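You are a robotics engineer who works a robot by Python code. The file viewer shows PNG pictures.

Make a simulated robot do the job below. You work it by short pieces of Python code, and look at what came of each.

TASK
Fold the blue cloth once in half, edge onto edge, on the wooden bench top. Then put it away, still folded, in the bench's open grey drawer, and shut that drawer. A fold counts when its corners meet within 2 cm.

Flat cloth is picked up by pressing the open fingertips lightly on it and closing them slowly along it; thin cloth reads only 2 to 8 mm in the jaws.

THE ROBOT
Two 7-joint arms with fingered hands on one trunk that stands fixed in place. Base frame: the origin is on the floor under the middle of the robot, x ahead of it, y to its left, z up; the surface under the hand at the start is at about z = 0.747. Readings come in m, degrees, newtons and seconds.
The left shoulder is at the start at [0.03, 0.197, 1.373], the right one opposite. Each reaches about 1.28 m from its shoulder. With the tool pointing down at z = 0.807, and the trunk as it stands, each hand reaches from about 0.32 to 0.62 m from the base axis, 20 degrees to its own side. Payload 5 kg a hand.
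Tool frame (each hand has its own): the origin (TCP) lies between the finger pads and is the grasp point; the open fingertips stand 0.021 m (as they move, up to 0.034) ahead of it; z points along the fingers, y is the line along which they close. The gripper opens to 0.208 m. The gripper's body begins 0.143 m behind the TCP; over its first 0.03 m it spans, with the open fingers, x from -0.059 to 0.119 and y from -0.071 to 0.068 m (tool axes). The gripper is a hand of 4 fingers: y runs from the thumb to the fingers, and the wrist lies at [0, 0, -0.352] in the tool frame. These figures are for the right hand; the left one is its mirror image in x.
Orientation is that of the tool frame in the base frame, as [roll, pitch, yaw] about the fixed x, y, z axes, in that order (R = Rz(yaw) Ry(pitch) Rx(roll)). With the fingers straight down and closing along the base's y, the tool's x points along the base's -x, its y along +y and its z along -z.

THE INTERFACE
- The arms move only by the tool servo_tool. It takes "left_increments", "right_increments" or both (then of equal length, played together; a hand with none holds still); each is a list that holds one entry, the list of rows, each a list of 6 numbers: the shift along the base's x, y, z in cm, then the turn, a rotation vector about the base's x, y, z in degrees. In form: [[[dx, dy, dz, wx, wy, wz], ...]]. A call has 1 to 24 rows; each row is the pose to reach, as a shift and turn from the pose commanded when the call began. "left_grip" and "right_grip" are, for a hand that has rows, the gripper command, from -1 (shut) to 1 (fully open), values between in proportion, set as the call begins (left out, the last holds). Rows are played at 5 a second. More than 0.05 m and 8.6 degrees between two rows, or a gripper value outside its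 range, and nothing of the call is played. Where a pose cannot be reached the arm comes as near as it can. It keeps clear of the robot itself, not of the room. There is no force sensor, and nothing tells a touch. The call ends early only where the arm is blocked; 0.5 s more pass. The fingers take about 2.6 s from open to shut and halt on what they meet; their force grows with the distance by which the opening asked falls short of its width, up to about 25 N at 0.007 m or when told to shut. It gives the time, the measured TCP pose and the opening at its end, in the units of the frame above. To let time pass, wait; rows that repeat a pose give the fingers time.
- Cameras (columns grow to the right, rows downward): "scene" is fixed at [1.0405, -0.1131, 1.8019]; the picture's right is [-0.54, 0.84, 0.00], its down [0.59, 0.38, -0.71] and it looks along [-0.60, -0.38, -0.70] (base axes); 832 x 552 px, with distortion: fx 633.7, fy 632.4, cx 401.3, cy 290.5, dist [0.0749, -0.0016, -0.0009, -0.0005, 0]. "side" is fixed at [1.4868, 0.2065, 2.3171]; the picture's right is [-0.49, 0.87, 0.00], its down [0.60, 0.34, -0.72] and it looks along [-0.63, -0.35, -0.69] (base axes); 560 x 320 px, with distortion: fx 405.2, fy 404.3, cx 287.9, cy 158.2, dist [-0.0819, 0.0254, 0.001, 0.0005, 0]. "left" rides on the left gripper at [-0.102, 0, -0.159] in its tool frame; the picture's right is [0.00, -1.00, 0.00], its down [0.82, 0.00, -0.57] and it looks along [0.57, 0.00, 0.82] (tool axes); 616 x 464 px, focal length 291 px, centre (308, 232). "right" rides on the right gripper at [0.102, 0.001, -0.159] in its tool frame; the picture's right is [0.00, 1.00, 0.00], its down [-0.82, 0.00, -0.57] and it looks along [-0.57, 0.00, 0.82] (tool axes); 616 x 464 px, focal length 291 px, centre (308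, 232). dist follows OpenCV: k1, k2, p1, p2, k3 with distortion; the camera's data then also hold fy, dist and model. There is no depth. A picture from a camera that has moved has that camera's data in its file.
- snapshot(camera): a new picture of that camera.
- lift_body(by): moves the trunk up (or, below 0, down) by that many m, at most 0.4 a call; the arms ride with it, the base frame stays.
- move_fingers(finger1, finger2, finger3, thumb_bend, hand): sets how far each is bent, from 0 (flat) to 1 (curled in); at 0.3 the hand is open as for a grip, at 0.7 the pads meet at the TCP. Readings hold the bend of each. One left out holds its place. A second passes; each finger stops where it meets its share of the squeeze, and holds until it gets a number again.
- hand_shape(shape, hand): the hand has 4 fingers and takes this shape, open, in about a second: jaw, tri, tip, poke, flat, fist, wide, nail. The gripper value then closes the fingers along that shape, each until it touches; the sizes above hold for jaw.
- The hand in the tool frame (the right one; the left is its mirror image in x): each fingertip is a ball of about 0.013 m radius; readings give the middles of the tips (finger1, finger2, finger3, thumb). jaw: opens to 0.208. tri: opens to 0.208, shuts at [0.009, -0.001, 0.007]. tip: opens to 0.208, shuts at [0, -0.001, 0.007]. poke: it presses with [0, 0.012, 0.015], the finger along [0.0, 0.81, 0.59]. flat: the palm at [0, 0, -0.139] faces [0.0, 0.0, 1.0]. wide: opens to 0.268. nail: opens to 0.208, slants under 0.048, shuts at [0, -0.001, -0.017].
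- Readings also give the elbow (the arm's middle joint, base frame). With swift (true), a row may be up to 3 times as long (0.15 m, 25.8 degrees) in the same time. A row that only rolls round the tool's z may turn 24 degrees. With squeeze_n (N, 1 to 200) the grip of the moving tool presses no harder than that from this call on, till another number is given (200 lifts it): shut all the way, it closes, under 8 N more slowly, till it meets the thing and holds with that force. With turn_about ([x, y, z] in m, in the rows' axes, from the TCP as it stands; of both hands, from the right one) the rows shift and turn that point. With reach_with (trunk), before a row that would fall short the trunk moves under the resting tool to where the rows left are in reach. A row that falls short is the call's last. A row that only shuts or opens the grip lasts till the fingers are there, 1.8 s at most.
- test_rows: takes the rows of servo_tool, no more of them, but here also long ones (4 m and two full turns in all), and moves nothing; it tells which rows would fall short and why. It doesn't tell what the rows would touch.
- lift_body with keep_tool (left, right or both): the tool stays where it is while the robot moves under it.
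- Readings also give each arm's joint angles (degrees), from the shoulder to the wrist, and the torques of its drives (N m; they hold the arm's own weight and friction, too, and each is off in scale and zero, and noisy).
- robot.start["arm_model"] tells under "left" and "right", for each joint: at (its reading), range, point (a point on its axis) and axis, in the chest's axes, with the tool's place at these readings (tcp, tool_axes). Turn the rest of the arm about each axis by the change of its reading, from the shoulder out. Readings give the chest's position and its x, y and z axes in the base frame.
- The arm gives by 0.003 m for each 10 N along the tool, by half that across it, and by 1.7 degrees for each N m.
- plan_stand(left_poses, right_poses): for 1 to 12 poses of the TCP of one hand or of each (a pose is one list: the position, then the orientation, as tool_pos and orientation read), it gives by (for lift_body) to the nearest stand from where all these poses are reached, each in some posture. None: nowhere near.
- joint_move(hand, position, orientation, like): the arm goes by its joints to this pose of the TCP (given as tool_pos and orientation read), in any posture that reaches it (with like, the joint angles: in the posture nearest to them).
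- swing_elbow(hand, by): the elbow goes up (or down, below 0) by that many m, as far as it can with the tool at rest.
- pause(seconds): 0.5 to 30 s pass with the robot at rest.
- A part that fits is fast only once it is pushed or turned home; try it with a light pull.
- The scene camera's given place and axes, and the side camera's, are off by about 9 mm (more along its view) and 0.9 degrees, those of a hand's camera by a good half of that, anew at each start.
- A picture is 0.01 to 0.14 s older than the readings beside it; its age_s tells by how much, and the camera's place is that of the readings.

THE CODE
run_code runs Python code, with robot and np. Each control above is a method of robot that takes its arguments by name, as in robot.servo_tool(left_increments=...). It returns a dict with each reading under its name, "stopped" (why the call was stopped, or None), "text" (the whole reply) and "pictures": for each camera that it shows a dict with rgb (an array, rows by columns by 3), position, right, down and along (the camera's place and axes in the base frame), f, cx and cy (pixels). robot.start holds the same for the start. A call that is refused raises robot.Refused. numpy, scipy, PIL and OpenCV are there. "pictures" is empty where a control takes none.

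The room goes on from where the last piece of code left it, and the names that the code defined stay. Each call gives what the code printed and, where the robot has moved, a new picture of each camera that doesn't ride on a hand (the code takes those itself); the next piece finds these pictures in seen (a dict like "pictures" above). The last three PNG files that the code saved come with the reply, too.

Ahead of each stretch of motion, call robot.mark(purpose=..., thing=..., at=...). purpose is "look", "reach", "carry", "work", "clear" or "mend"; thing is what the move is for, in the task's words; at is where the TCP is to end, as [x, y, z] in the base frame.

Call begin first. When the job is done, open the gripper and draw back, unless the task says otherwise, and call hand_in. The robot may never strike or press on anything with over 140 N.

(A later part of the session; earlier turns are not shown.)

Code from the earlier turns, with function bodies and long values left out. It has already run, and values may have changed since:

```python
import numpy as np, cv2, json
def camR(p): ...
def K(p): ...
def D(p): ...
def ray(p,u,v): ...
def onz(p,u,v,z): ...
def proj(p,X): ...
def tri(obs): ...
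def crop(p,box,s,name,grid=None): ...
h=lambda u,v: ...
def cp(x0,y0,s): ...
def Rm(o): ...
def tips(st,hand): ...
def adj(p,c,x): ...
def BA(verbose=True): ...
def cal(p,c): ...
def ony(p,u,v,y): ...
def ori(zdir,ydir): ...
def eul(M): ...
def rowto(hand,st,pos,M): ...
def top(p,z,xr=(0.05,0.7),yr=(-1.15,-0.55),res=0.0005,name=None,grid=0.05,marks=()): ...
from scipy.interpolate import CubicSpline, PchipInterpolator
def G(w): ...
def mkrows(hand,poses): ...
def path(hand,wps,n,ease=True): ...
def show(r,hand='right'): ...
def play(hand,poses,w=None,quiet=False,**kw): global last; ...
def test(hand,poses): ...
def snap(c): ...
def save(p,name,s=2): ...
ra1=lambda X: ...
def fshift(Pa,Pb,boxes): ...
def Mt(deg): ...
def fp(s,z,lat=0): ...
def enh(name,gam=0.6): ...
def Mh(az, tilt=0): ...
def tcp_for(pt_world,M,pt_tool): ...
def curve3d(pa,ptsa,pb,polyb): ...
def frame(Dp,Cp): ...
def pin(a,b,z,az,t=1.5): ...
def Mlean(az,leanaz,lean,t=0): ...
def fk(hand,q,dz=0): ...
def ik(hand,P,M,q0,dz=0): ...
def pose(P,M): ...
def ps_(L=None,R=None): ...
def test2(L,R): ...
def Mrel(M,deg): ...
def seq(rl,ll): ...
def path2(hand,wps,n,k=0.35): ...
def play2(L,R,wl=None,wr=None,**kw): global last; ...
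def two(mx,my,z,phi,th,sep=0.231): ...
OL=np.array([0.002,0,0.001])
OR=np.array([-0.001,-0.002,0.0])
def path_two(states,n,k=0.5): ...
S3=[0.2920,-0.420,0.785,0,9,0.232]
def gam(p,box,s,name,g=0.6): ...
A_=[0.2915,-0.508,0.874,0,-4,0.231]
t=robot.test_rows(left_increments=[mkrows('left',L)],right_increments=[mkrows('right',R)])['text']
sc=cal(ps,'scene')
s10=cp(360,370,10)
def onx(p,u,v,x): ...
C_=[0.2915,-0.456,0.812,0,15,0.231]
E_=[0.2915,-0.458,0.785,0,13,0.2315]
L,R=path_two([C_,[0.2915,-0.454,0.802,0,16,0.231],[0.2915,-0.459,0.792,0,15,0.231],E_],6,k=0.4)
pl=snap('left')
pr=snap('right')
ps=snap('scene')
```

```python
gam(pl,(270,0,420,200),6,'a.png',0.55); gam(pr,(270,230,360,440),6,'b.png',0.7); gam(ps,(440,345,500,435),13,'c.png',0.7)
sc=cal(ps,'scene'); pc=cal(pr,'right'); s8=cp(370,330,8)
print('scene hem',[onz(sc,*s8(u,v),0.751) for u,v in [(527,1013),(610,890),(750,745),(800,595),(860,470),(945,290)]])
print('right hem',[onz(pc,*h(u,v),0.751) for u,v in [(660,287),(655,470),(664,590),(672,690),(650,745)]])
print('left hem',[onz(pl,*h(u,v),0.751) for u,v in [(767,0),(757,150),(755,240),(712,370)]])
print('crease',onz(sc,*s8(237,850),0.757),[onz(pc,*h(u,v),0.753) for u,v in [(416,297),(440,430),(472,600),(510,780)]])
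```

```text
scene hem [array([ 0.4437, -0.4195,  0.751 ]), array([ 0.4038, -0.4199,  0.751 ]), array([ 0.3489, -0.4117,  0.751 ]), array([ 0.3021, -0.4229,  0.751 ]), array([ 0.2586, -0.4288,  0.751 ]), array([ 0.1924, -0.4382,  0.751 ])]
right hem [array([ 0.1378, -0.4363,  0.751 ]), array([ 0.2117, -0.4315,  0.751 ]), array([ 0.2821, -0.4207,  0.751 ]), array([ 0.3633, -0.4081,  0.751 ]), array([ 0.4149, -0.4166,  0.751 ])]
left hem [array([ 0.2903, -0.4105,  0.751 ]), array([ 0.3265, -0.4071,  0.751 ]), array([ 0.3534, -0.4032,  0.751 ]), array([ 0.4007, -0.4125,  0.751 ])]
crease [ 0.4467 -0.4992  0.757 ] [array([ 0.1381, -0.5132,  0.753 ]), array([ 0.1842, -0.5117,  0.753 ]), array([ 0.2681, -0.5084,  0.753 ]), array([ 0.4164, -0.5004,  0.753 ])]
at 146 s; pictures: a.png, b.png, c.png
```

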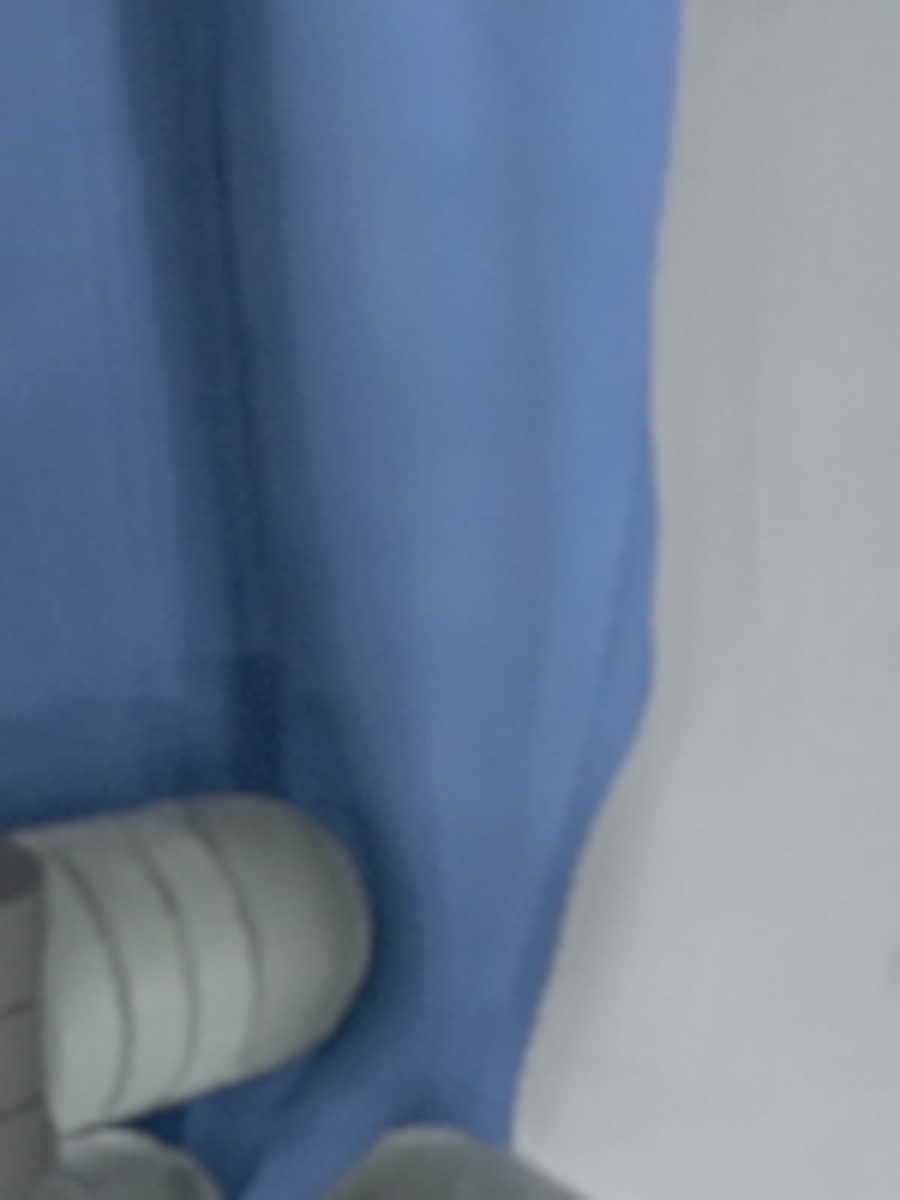

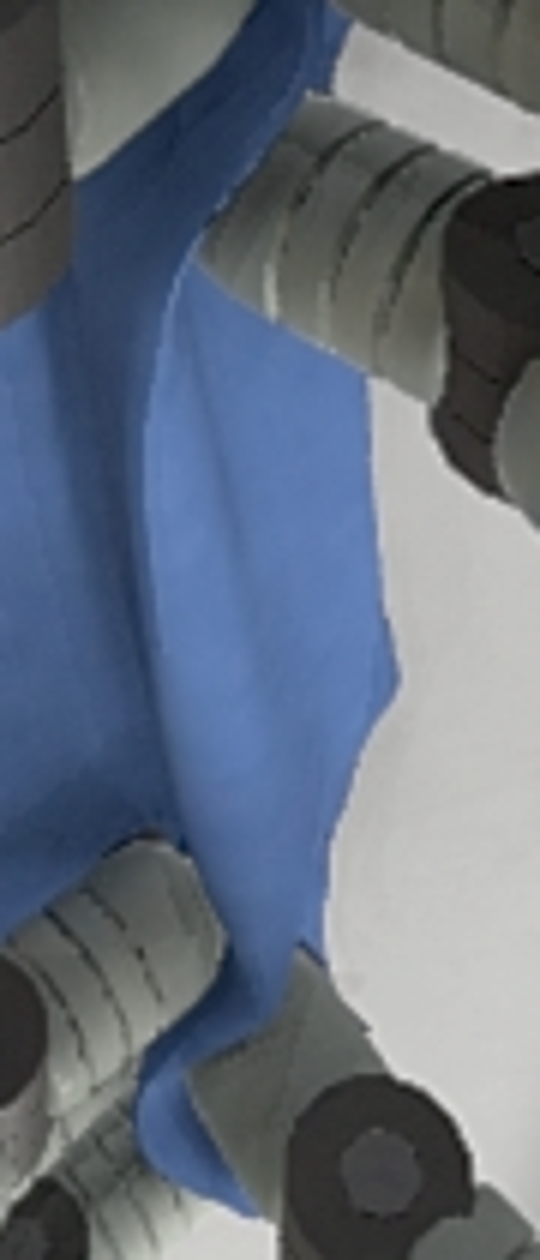

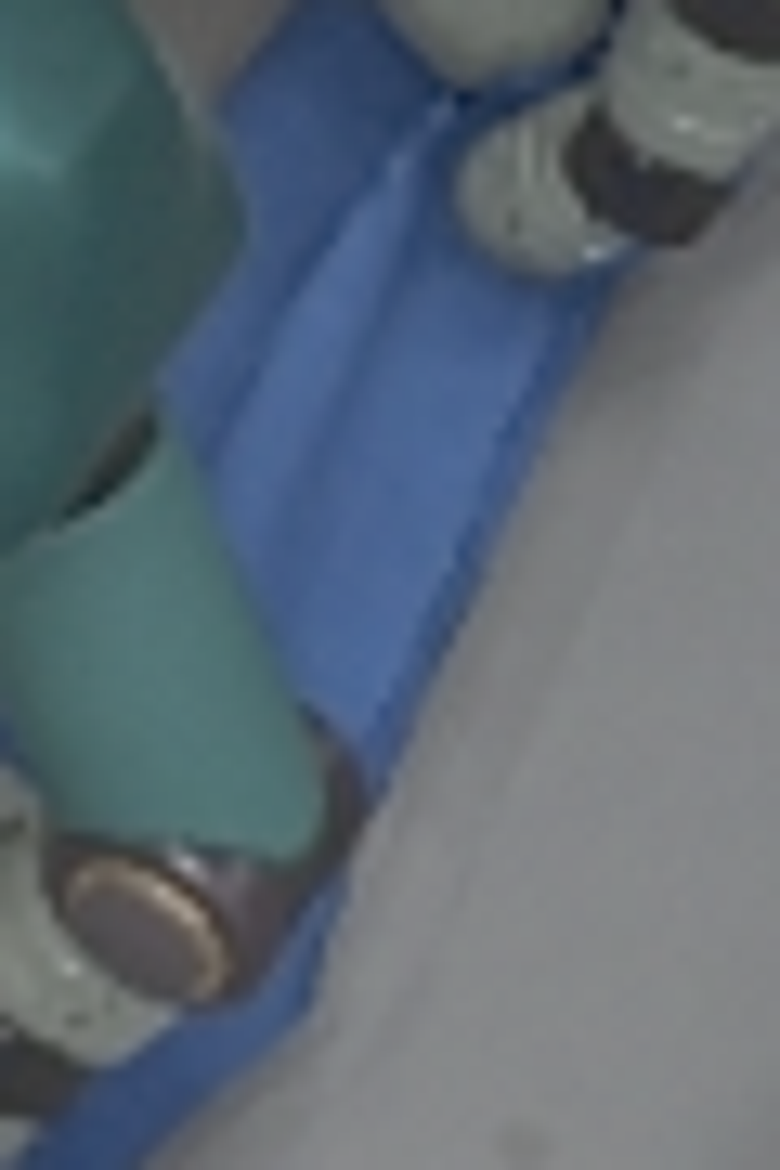

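```python
F_=[0.2915,-0.478,0.786,0,8,0.2315]
L,R=path_two([E_,[0.2915,-0.467,0.7885,0,11,0.2315],F_],5,k=0.4)
robot.mark(purpose='mend',thing='blue cloth',at=[0.407,-0.478,0.786])
r=play2(L,R)
pl=snap('left'); pr=snap('right'); ps=snap('scene')
gam(pl,(150,0,450,300),4,'l.png',0.6); gam(pr,(180,120,420,460),3,'r.png',0.7); gam(ps,(370,330,520,480),8,'s.png',0.7)
```

```text
t 147.7 stopped None pos [0.4066, -0.4759, 0.7879] cmd [ 0.4093 -0.478   0.787 ] ori [-173.5, 0.2, 1.2] w 0.0
  tips [[-0.0366, 0.0045, 0.0057], [0.0002, 0.0167, 0.0094], [0.0365, -0.0016, 0.006], [0.0006, -0.0175, 0.0052]] bend [0.72, 0.68, 0.74, 0.69] tipz [0.7819 0.7767 0.782  0.7847]
  q [-47.4, 104.8, 15.8, 52.7, -43.5, 52.5, -6.6] tau [-7.09, -52.47, 4.59, -14.09, -1.19, 0.48, 0.29] elbow [0.3259, -0.1754, 1.4236] chest [0.003, -0.0061, 1.4592]
t 147.7 stopped None pos [0.1757, -0.4775, 0.7891] cmd [ 0.1747 -0.48    0.786 ] ori [170.5, 0.0, -176.7] w 0.0007
  tips [[0.0367, 0.0054, 0.0048], [-0.0008, 0.0198, 0.0101], [-0.0372, 0.0071, 0.0058], [0.0011, -0.0123, 0.0029]] bend [0.72, 0.67, 0.72, 0.71] tipz [0.7853 0.7824 0.7846 0.7842]
  q [81.5, 53.6, 11.4, 127.5, -131.4, 16.5, -37.3] tau [-1.5, -38.74, 3.81, 7.31, 0.45, 0.37, 0.1] elbow [0.1011, -0.6624, 1.5599] chest [0.003, -0.0061, 1.4592]
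at 148 s; pictures: scene, side, l.png, r.png, s.png
```

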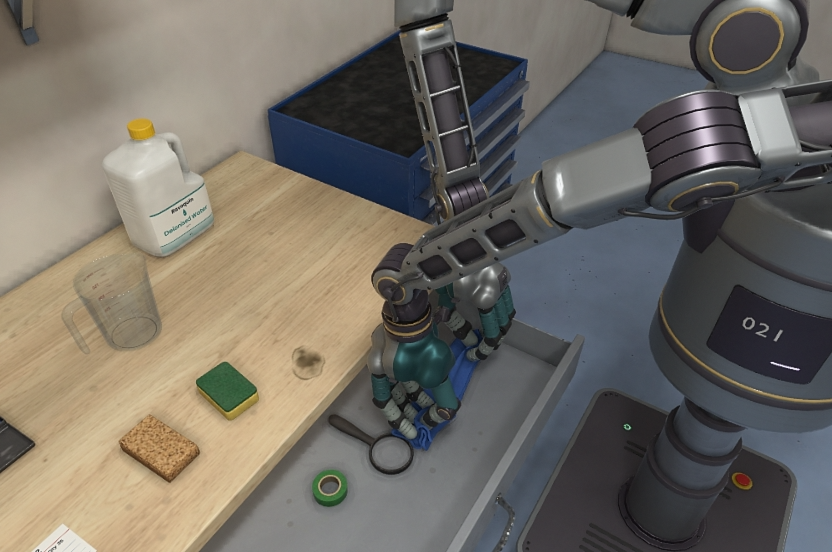

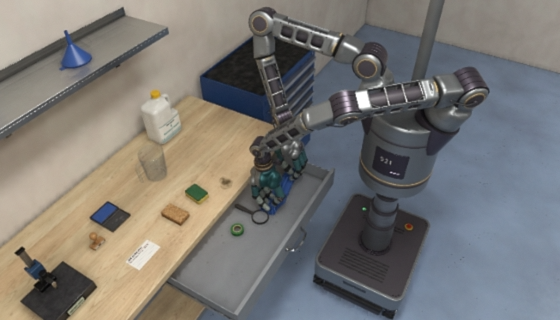

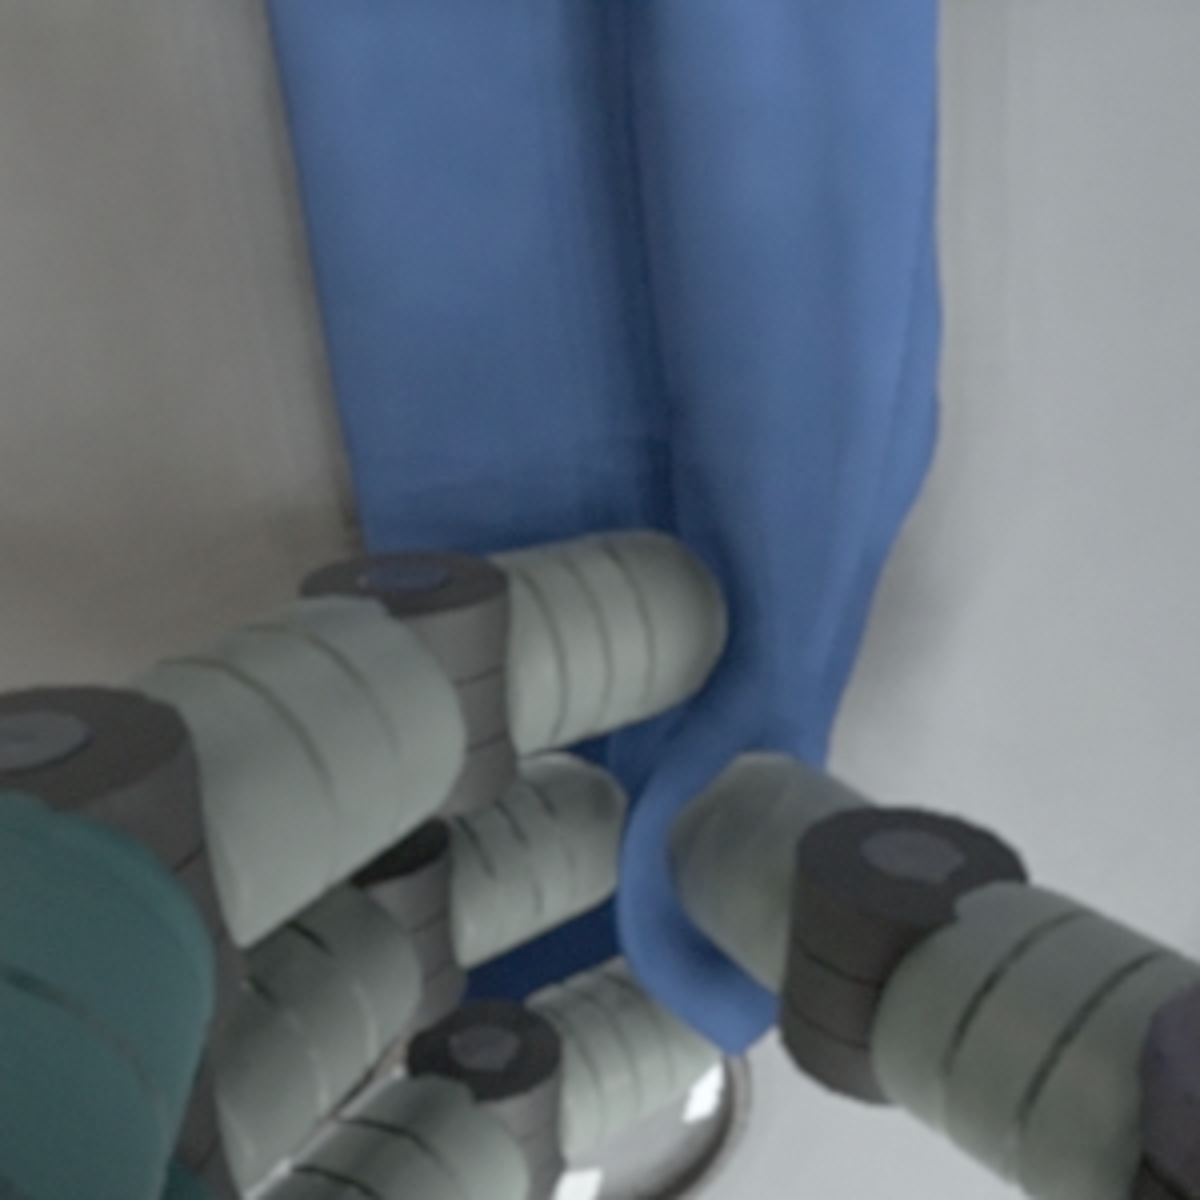

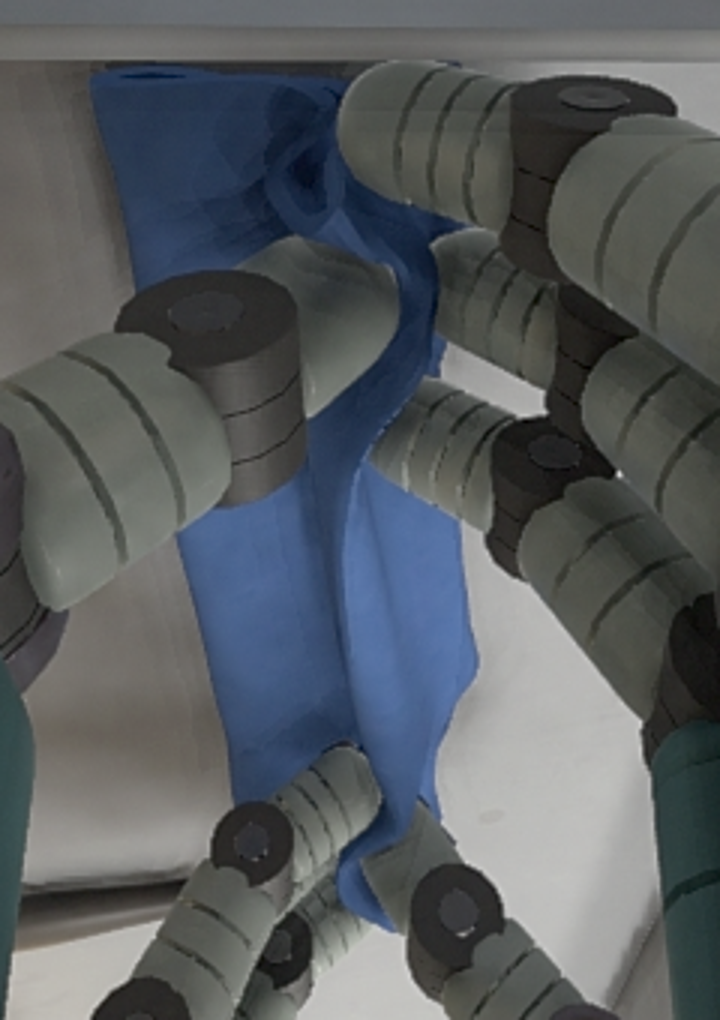

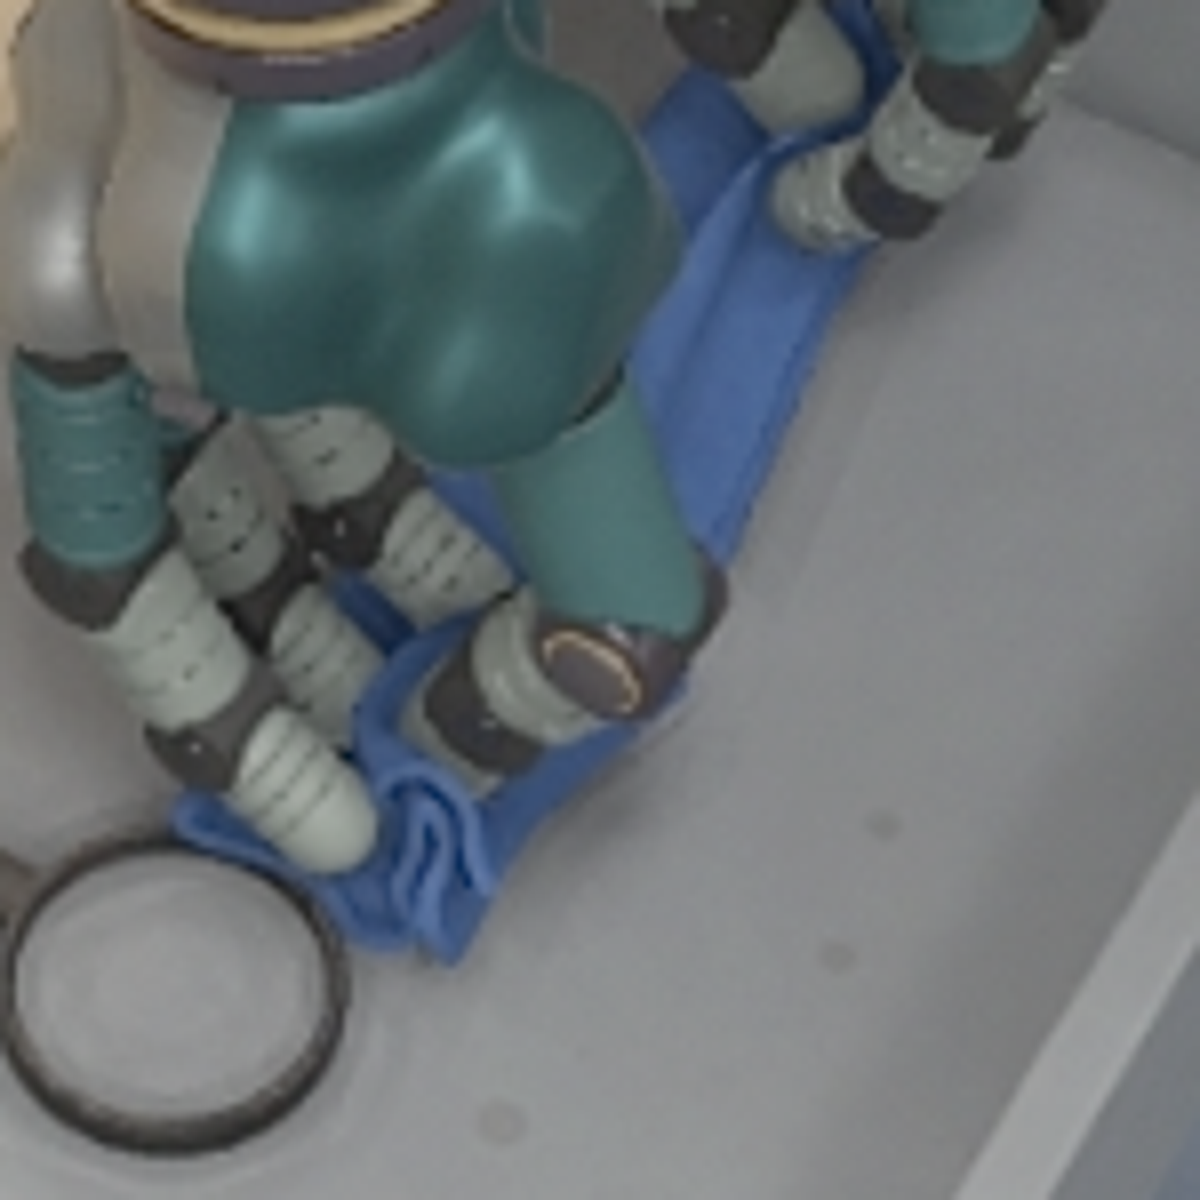

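```python
def hands(yl,zl,yr,zr,th,sep=0.2315,mx=0.2915):
    return (np.array([mx+sep/2,yl,zl])+OL,Mh(-89,1.8-th)),(np.array([mx-sep/2,yr,zr])+OR,Mh(93,1.5+th))
def path_h(states,n,k=0.5):
    V=np.array(states,float); d=np.linalg.norm(np.diff(V[:,2:4],axis=0),axis=1)+0.0003*np.abs(np.diff(V[:,4]))+1e-6
    s=np.r_[0,np.cumsum(d)]; s/=s[-1]
    f=PchipInterpolator(s,V) if len(V)>2 else (lambda t:V[0]+np.outer(t,V[1]-V[0]))
    t=np.arange(1,n+1)/n; t=(1-k)*t+k*(3*t*t-2*t**3)
    P=[hands(*v) for v in f(t)]
    return [p[0] for p in P],[p[1] for p in P]
H0=[-0.478,0.786,-0.478,0.786,8]; H1=[-0.440,0.816,-0.432,0.822,17]
L,R=path_h([H0,[-0.472,0.808,-0.470,0.812,11],H1],8)
robot.mark(purpose='mend',thing='blue cloth',at=[0.407,-0.44,0.816])
r=play2(L,R)
pl=snap('left'); pr=snap('right'); ps=snap('scene')
gam(pl,(150,0,450,300),4,'l.png',0.6); gam(pr,(180,120,420,460),3,'r.png',0.7); gam(ps,(380,320,530,470),8,'s.png',0.7)
```

```text
t 149.8 stopped None pos [0.4069, -0.4398, 0.817] cmd [ 0.4093 -0.44    0.817 ] ori [-165.0, 0.2, 0.8] w 0.0
  tips [[-0.0364, 0.0027, 0.0058], [0.0002, 0.0167, 0.0094], [0.0365, -0.0016, 0.006], [-0.0003, -0.0174, 0.0066]] bend [0.72, 0.69, 0.74, 0.69] tipz [0.8108 0.8036 0.8115 0.8151]
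  q [-49.1, 104.0, 15.0, 51.0, -41.9, 62.4, -7.6] tau [-7.73, -51.12, 4.67, -14.16, -0.84, 1.61, 0.18] elbow [0.3186, -0.1872, 1.4346] chest [0.0036, -0.0051, 1.4592]
t 149.8 stopped None pos [0.1766, -0.4319, 0.8236] cmd [ 0.1747 -0.434   0.822 ] ori [161.4, 0.1, -177.1] w 0.0007
  tips [[0.0367, 0.0054, 0.0048], [-0.0008, 0.0198, 0.0101], [-0.0372, 0.0071, 0.0058], [0.0002, -0.0111, 0.0031]] bend [0.72, 0.67, 0.72, 0.71] tipz [0.8207 0.8203 0.8204 0.8171]
  q [68.1, 49.7, -2.6, 128.5, -121.2, -0.8, -41.3] tau [-3.46, -37.84, 1.7, 7.32, 0.24, -0.75, 0.1] elbow [0.1737, -0.634, 1.5941] chest [0.0036, -0.0051, 1.4592]
at 150 s; pictures: scene, side, l.png, r.png, s.png
```

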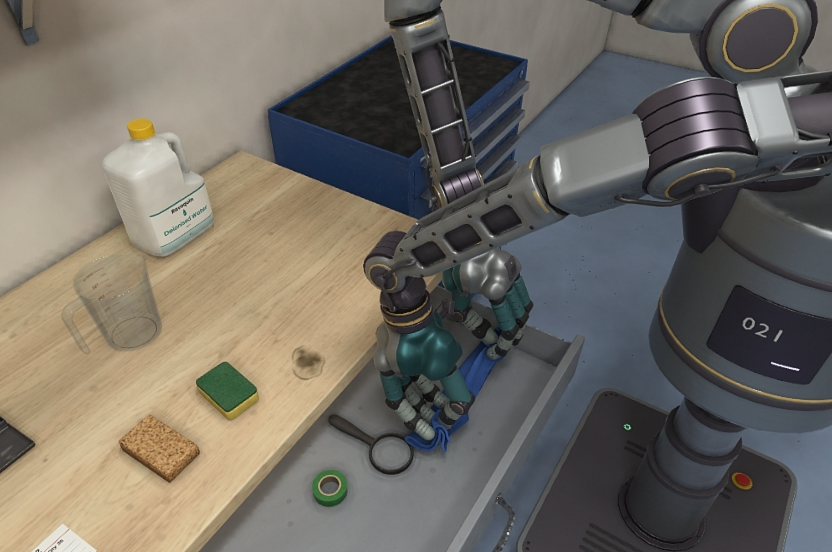

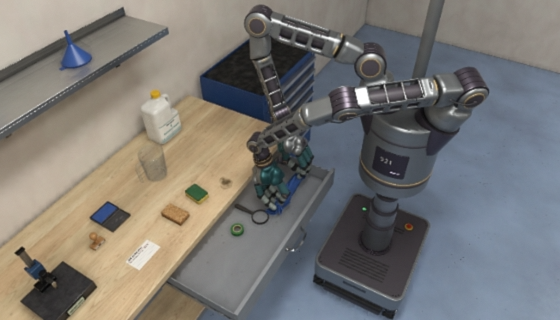

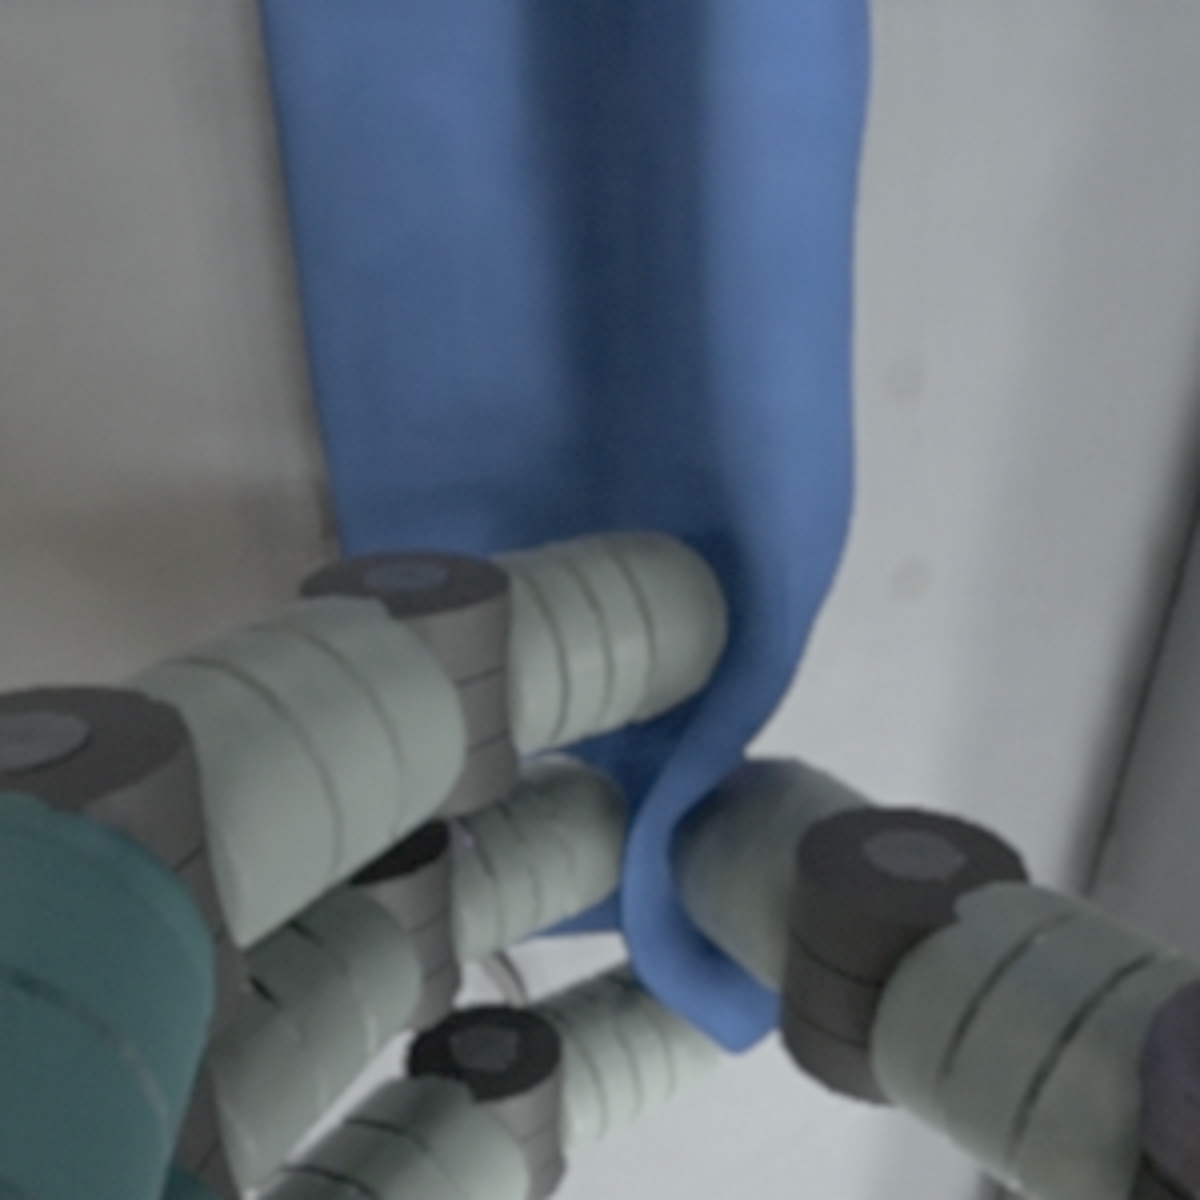

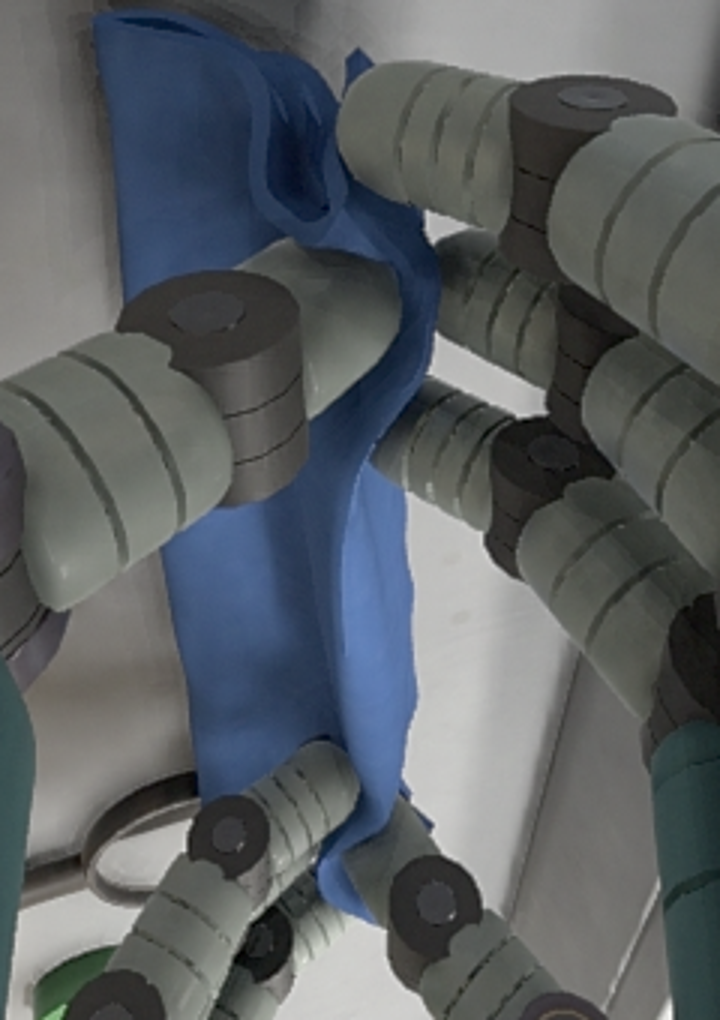

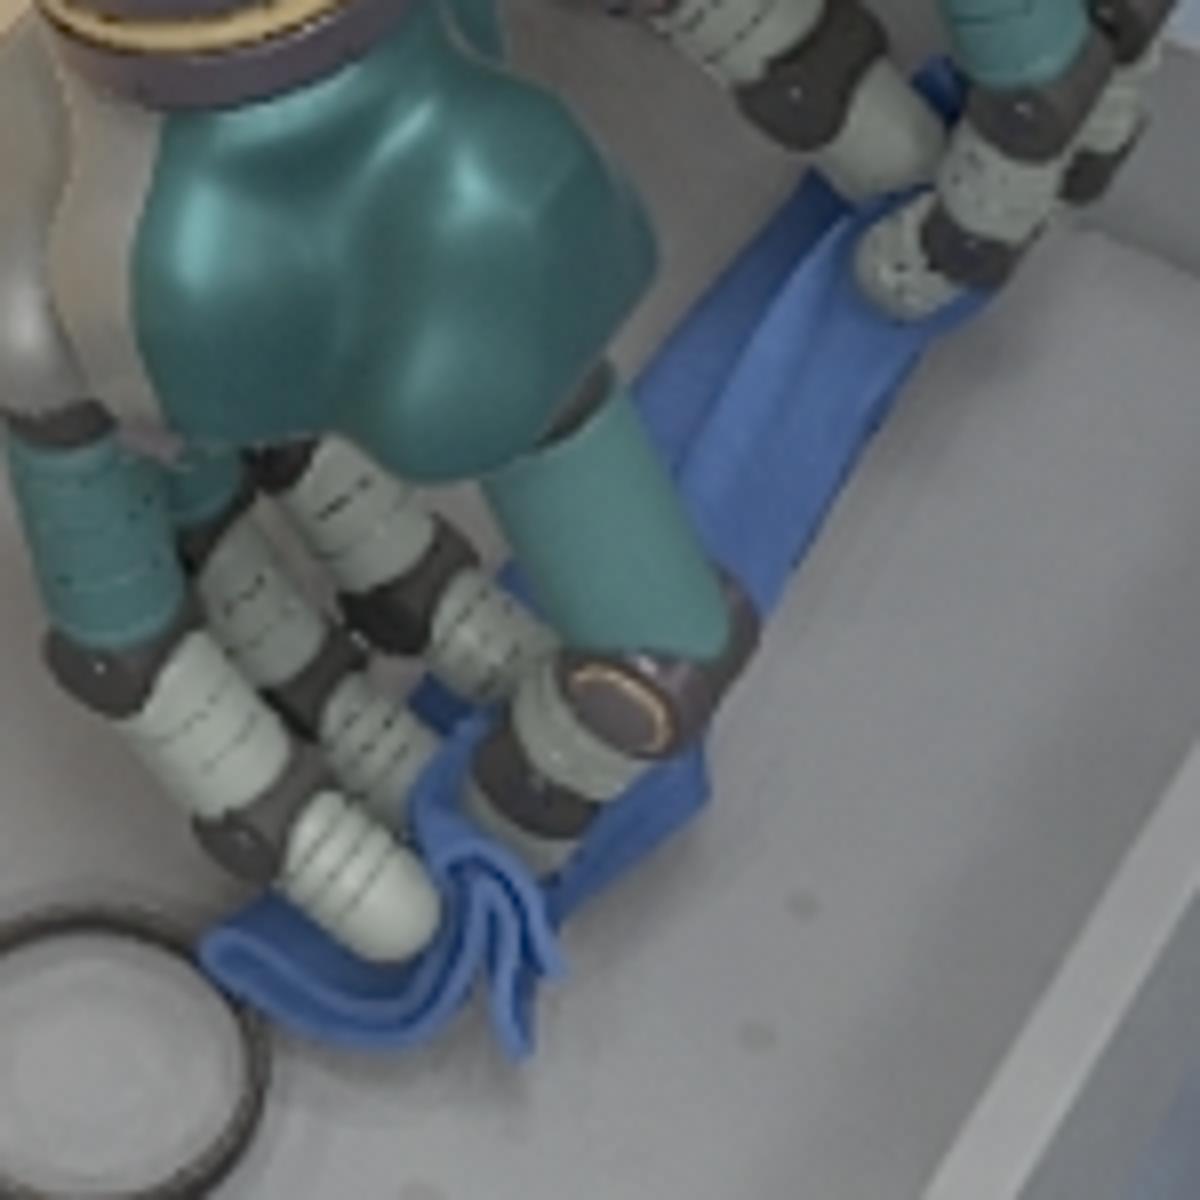

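```python
H2=[-0.452,0.786,-0.458,0.786,10]
L,R=path_h([H1,[-0.4425,0.806,-0.439,0.809,17],[-0.448,0.796,-0.451,0.797,14],H2],7,k=0.4)
robot.mark(purpose='carry',thing='blue cloth',at=[0.407,-0.415,0.773])
r=play2(L,R)
pl=snap('left'); pr=snap('right'); ps=snap('scene')
gam(pl,(150,0,450,300),4,'l.png',0.6); gam(pr,(180,120,420,460),3,'r.png',0.7); gam(ps,(380,320,530,470),8,'s.png',0.7)
```

```text
t 151.8 stopped None pos [0.4065, -0.4508, 0.7878] cmd [ 0.4093 -0.452   0.787 ] ori [-171.6, 0.3, 1.3] w 0.0
  tips [[-0.0364, 0.0027, 0.0058], [0.0002, 0.0167, 0.0094], [0.0365, -0.0016, 0.006], [0.0008, -0.0169, 0.0046]] bend [0.72, 0.68, 0.74, 0.69] tipz [0.7819 0.7761 0.7819 0.7857]
  q [-46.1, 103.7, 15.9, 55.9, -45.3, 52.9, -5.1] tau [-5.93, -48.53, 5.23, -13.06, -1.02, 1.09, 0.23] elbow [0.3398, -0.1694, 1.431] chest [0.0028, -0.0069, 1.4608]
t 151.8 stopped None pos [0.1769, -0.4588, 0.7882] cmd [ 0.1747 -0.46    0.786 ] ori [168.5, -0.1, -177.0] w 0.0007
  tips [[0.0367, 0.0054, 0.0048], [-0.0008, 0.0198, 0.0101], [-0.0372, 0.0071, 0.0058], [0.0001, -0.0121, 0.0034]] bend [0.72, 0.67, 0.72, 0.71] tipz [0.7846 0.7822 0.7839 0.7825]
  q [82.1, 54.5, 12.4, 127.6, -127.3, 16.1, -41.0] tau [-1.85, -38.55, 4.11, 7.32, 0.38, 0.11, 0.06] elbow [0.0958, -0.6649, 1.5525] chest [0.0028, -0.0069, 1.4608]
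at 152 s; pictures: scene, side, l.png, r.png, s.png
```

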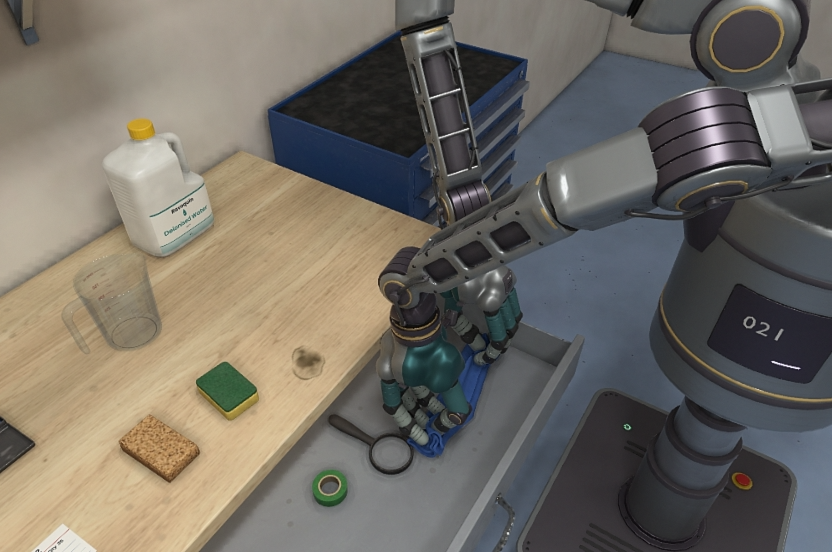

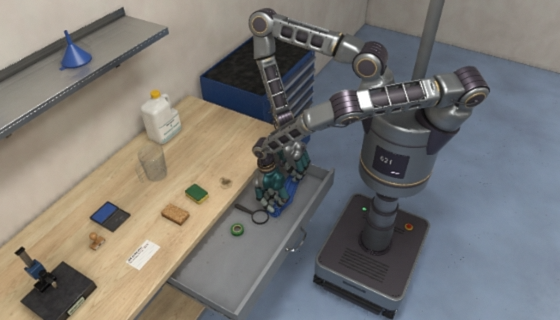

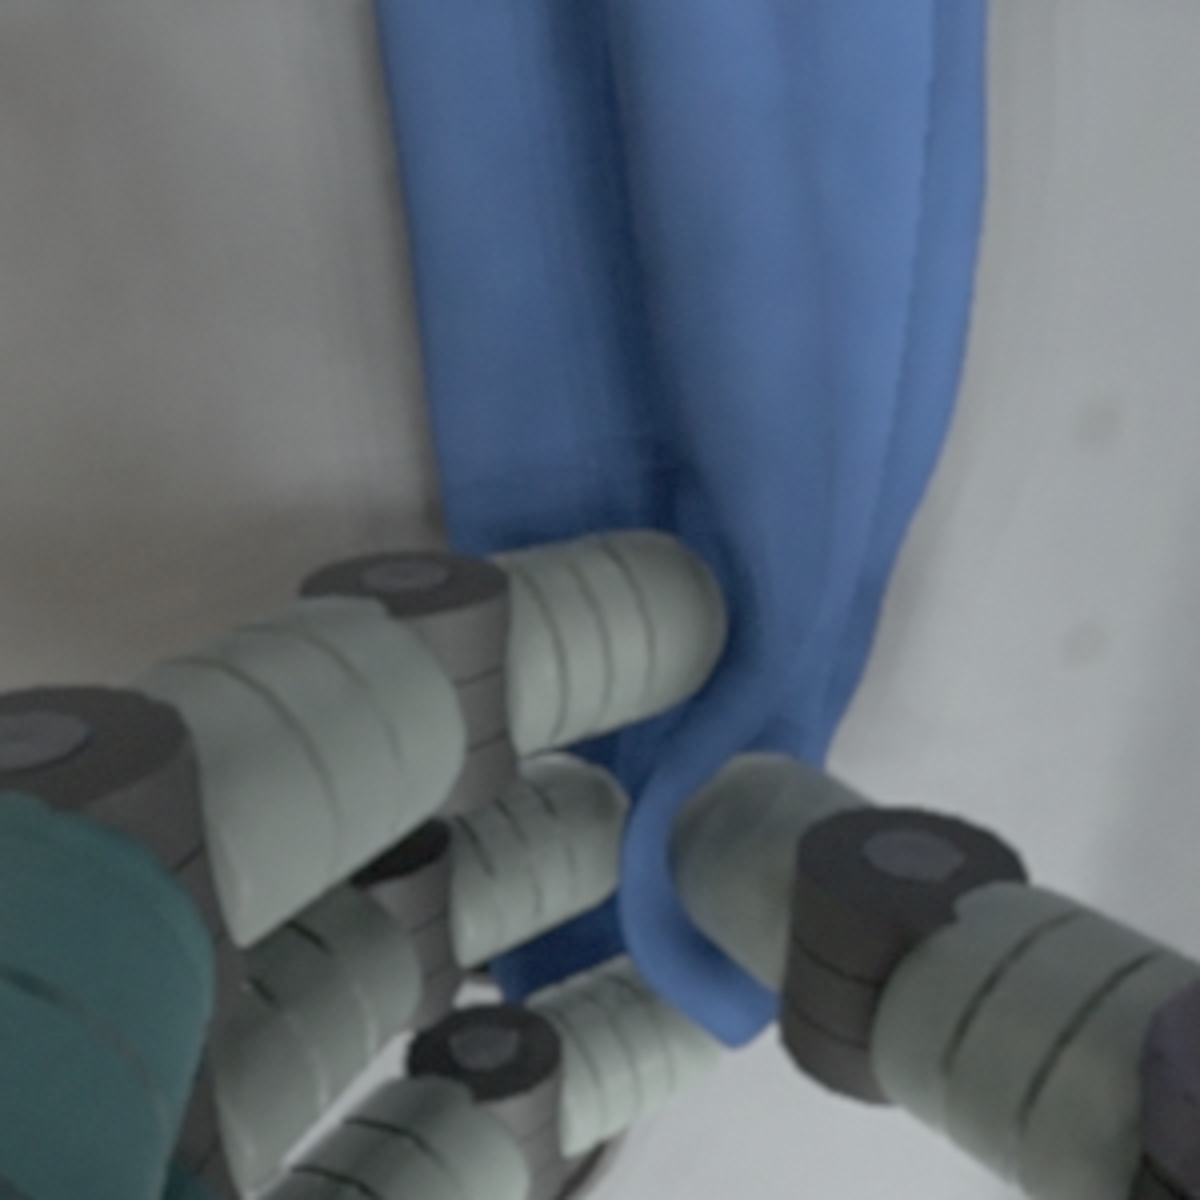

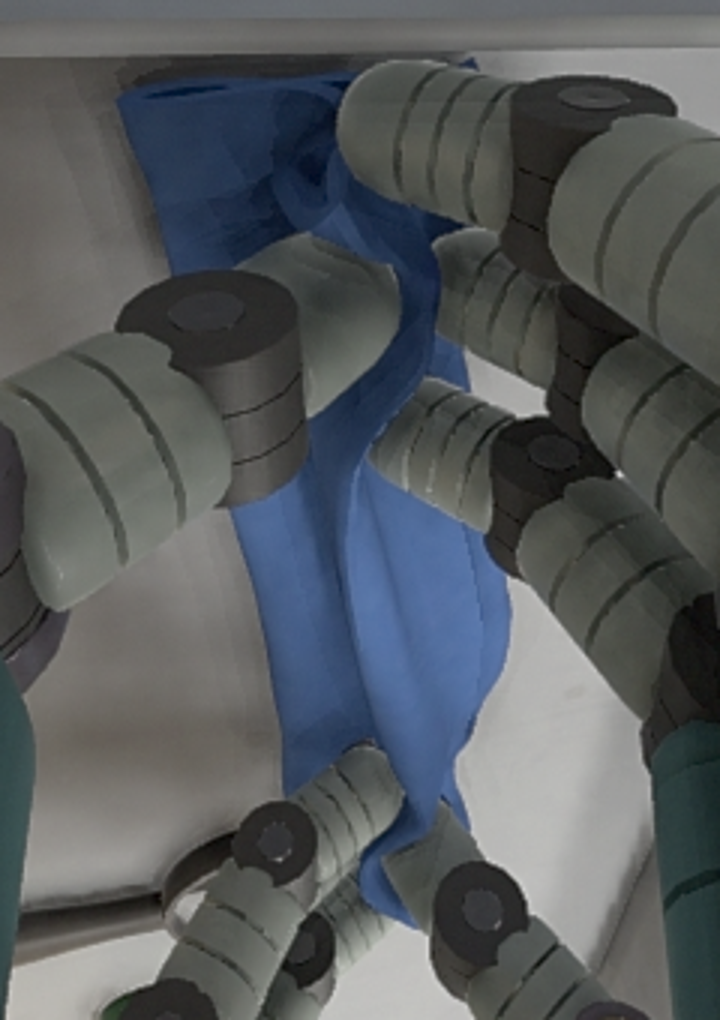

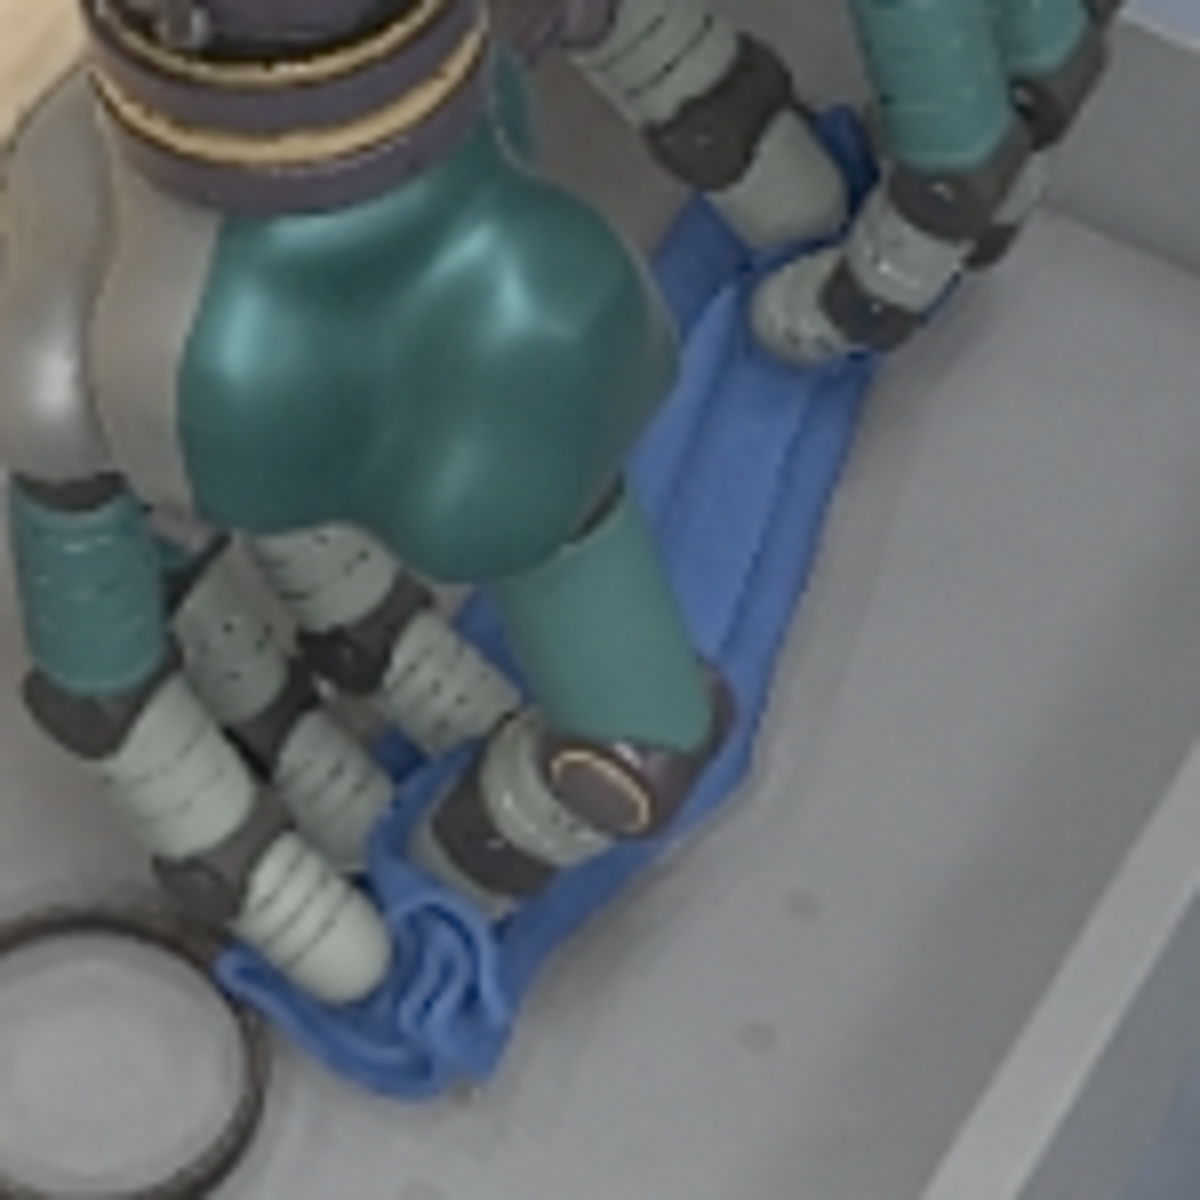

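```python
H3=[-0.416,0.781,-0.419,0.781,2]
L,R=path_h([H2,[-0.432,0.785,-0.437,0.784,6],H3],7,k=0.5)
robot.mark(purpose='carry',thing='blue cloth',at=[0.407,-0.416,0.773])
r=play2(L,R)
pl=snap('left'); pr=snap('right'); ps=snap('scene')
gam(pl,(150,0,450,300),4,'l.png',0.6); save(pr,'r.png'); gam(ps,(390,330,540,480),8,'s.png',0.7)
```

```text
t 153.7 stopped None pos [0.405, -0.4147, 0.7832] cmd [ 0.4093 -0.416   0.782 ] ori [-179.7, 0.1, 0.7] w 0.0
  tips [[-0.0368, 0.0043, 0.0061], [0.0002, 0.0167, 0.0094], [0.0362, -0.0008, 0.0057], [0.0008, -0.0169, 0.0046]] bend [0.72, 0.68, 0.74, 0.69] tipz [0.7771 0.7737 0.7774 0.7787]
  q [-42.3, 95.9, 11.3, 74.6, -50.1, 34.7, 1.2] tau [-7.06, -46.99, 5.98, -11.81, -0.75, 0.38, 0.19] elbow [0.3738, -0.1363, 1.4876] chest [0.0028, -0.0064, 1.4604]
t 153.7 stopped None pos [0.1763, -0.4197, 0.7837] cmd [ 0.1747 -0.421   0.781 ] ori [176.7, 0.1, -176.8] w 0.0006
  tips [[0.0367, 0.0054, 0.0048], [-0.0008, 0.0198, 0.0101], [-0.0372, 0.0071, 0.0058], [-0.0002, -0.0118, 0.0044]] bend [0.72, 0.67, 0.72, 0.71] tipz [0.7792 0.7748 0.7784 0.7786]
  q [90.5, 62.2, 22.8, 136.0, -144.1, 40.0, -28.3] tau [-0.66, -34.06, 6.09, 11.77, 0.69, 0.27, 0.02] elbow [0.0425, -0.6774, 1.4879] chest [0.0028, -0.0064, 1.4604]
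at 154 s; pictures: scene, side, l.png, r.png, s.png
```

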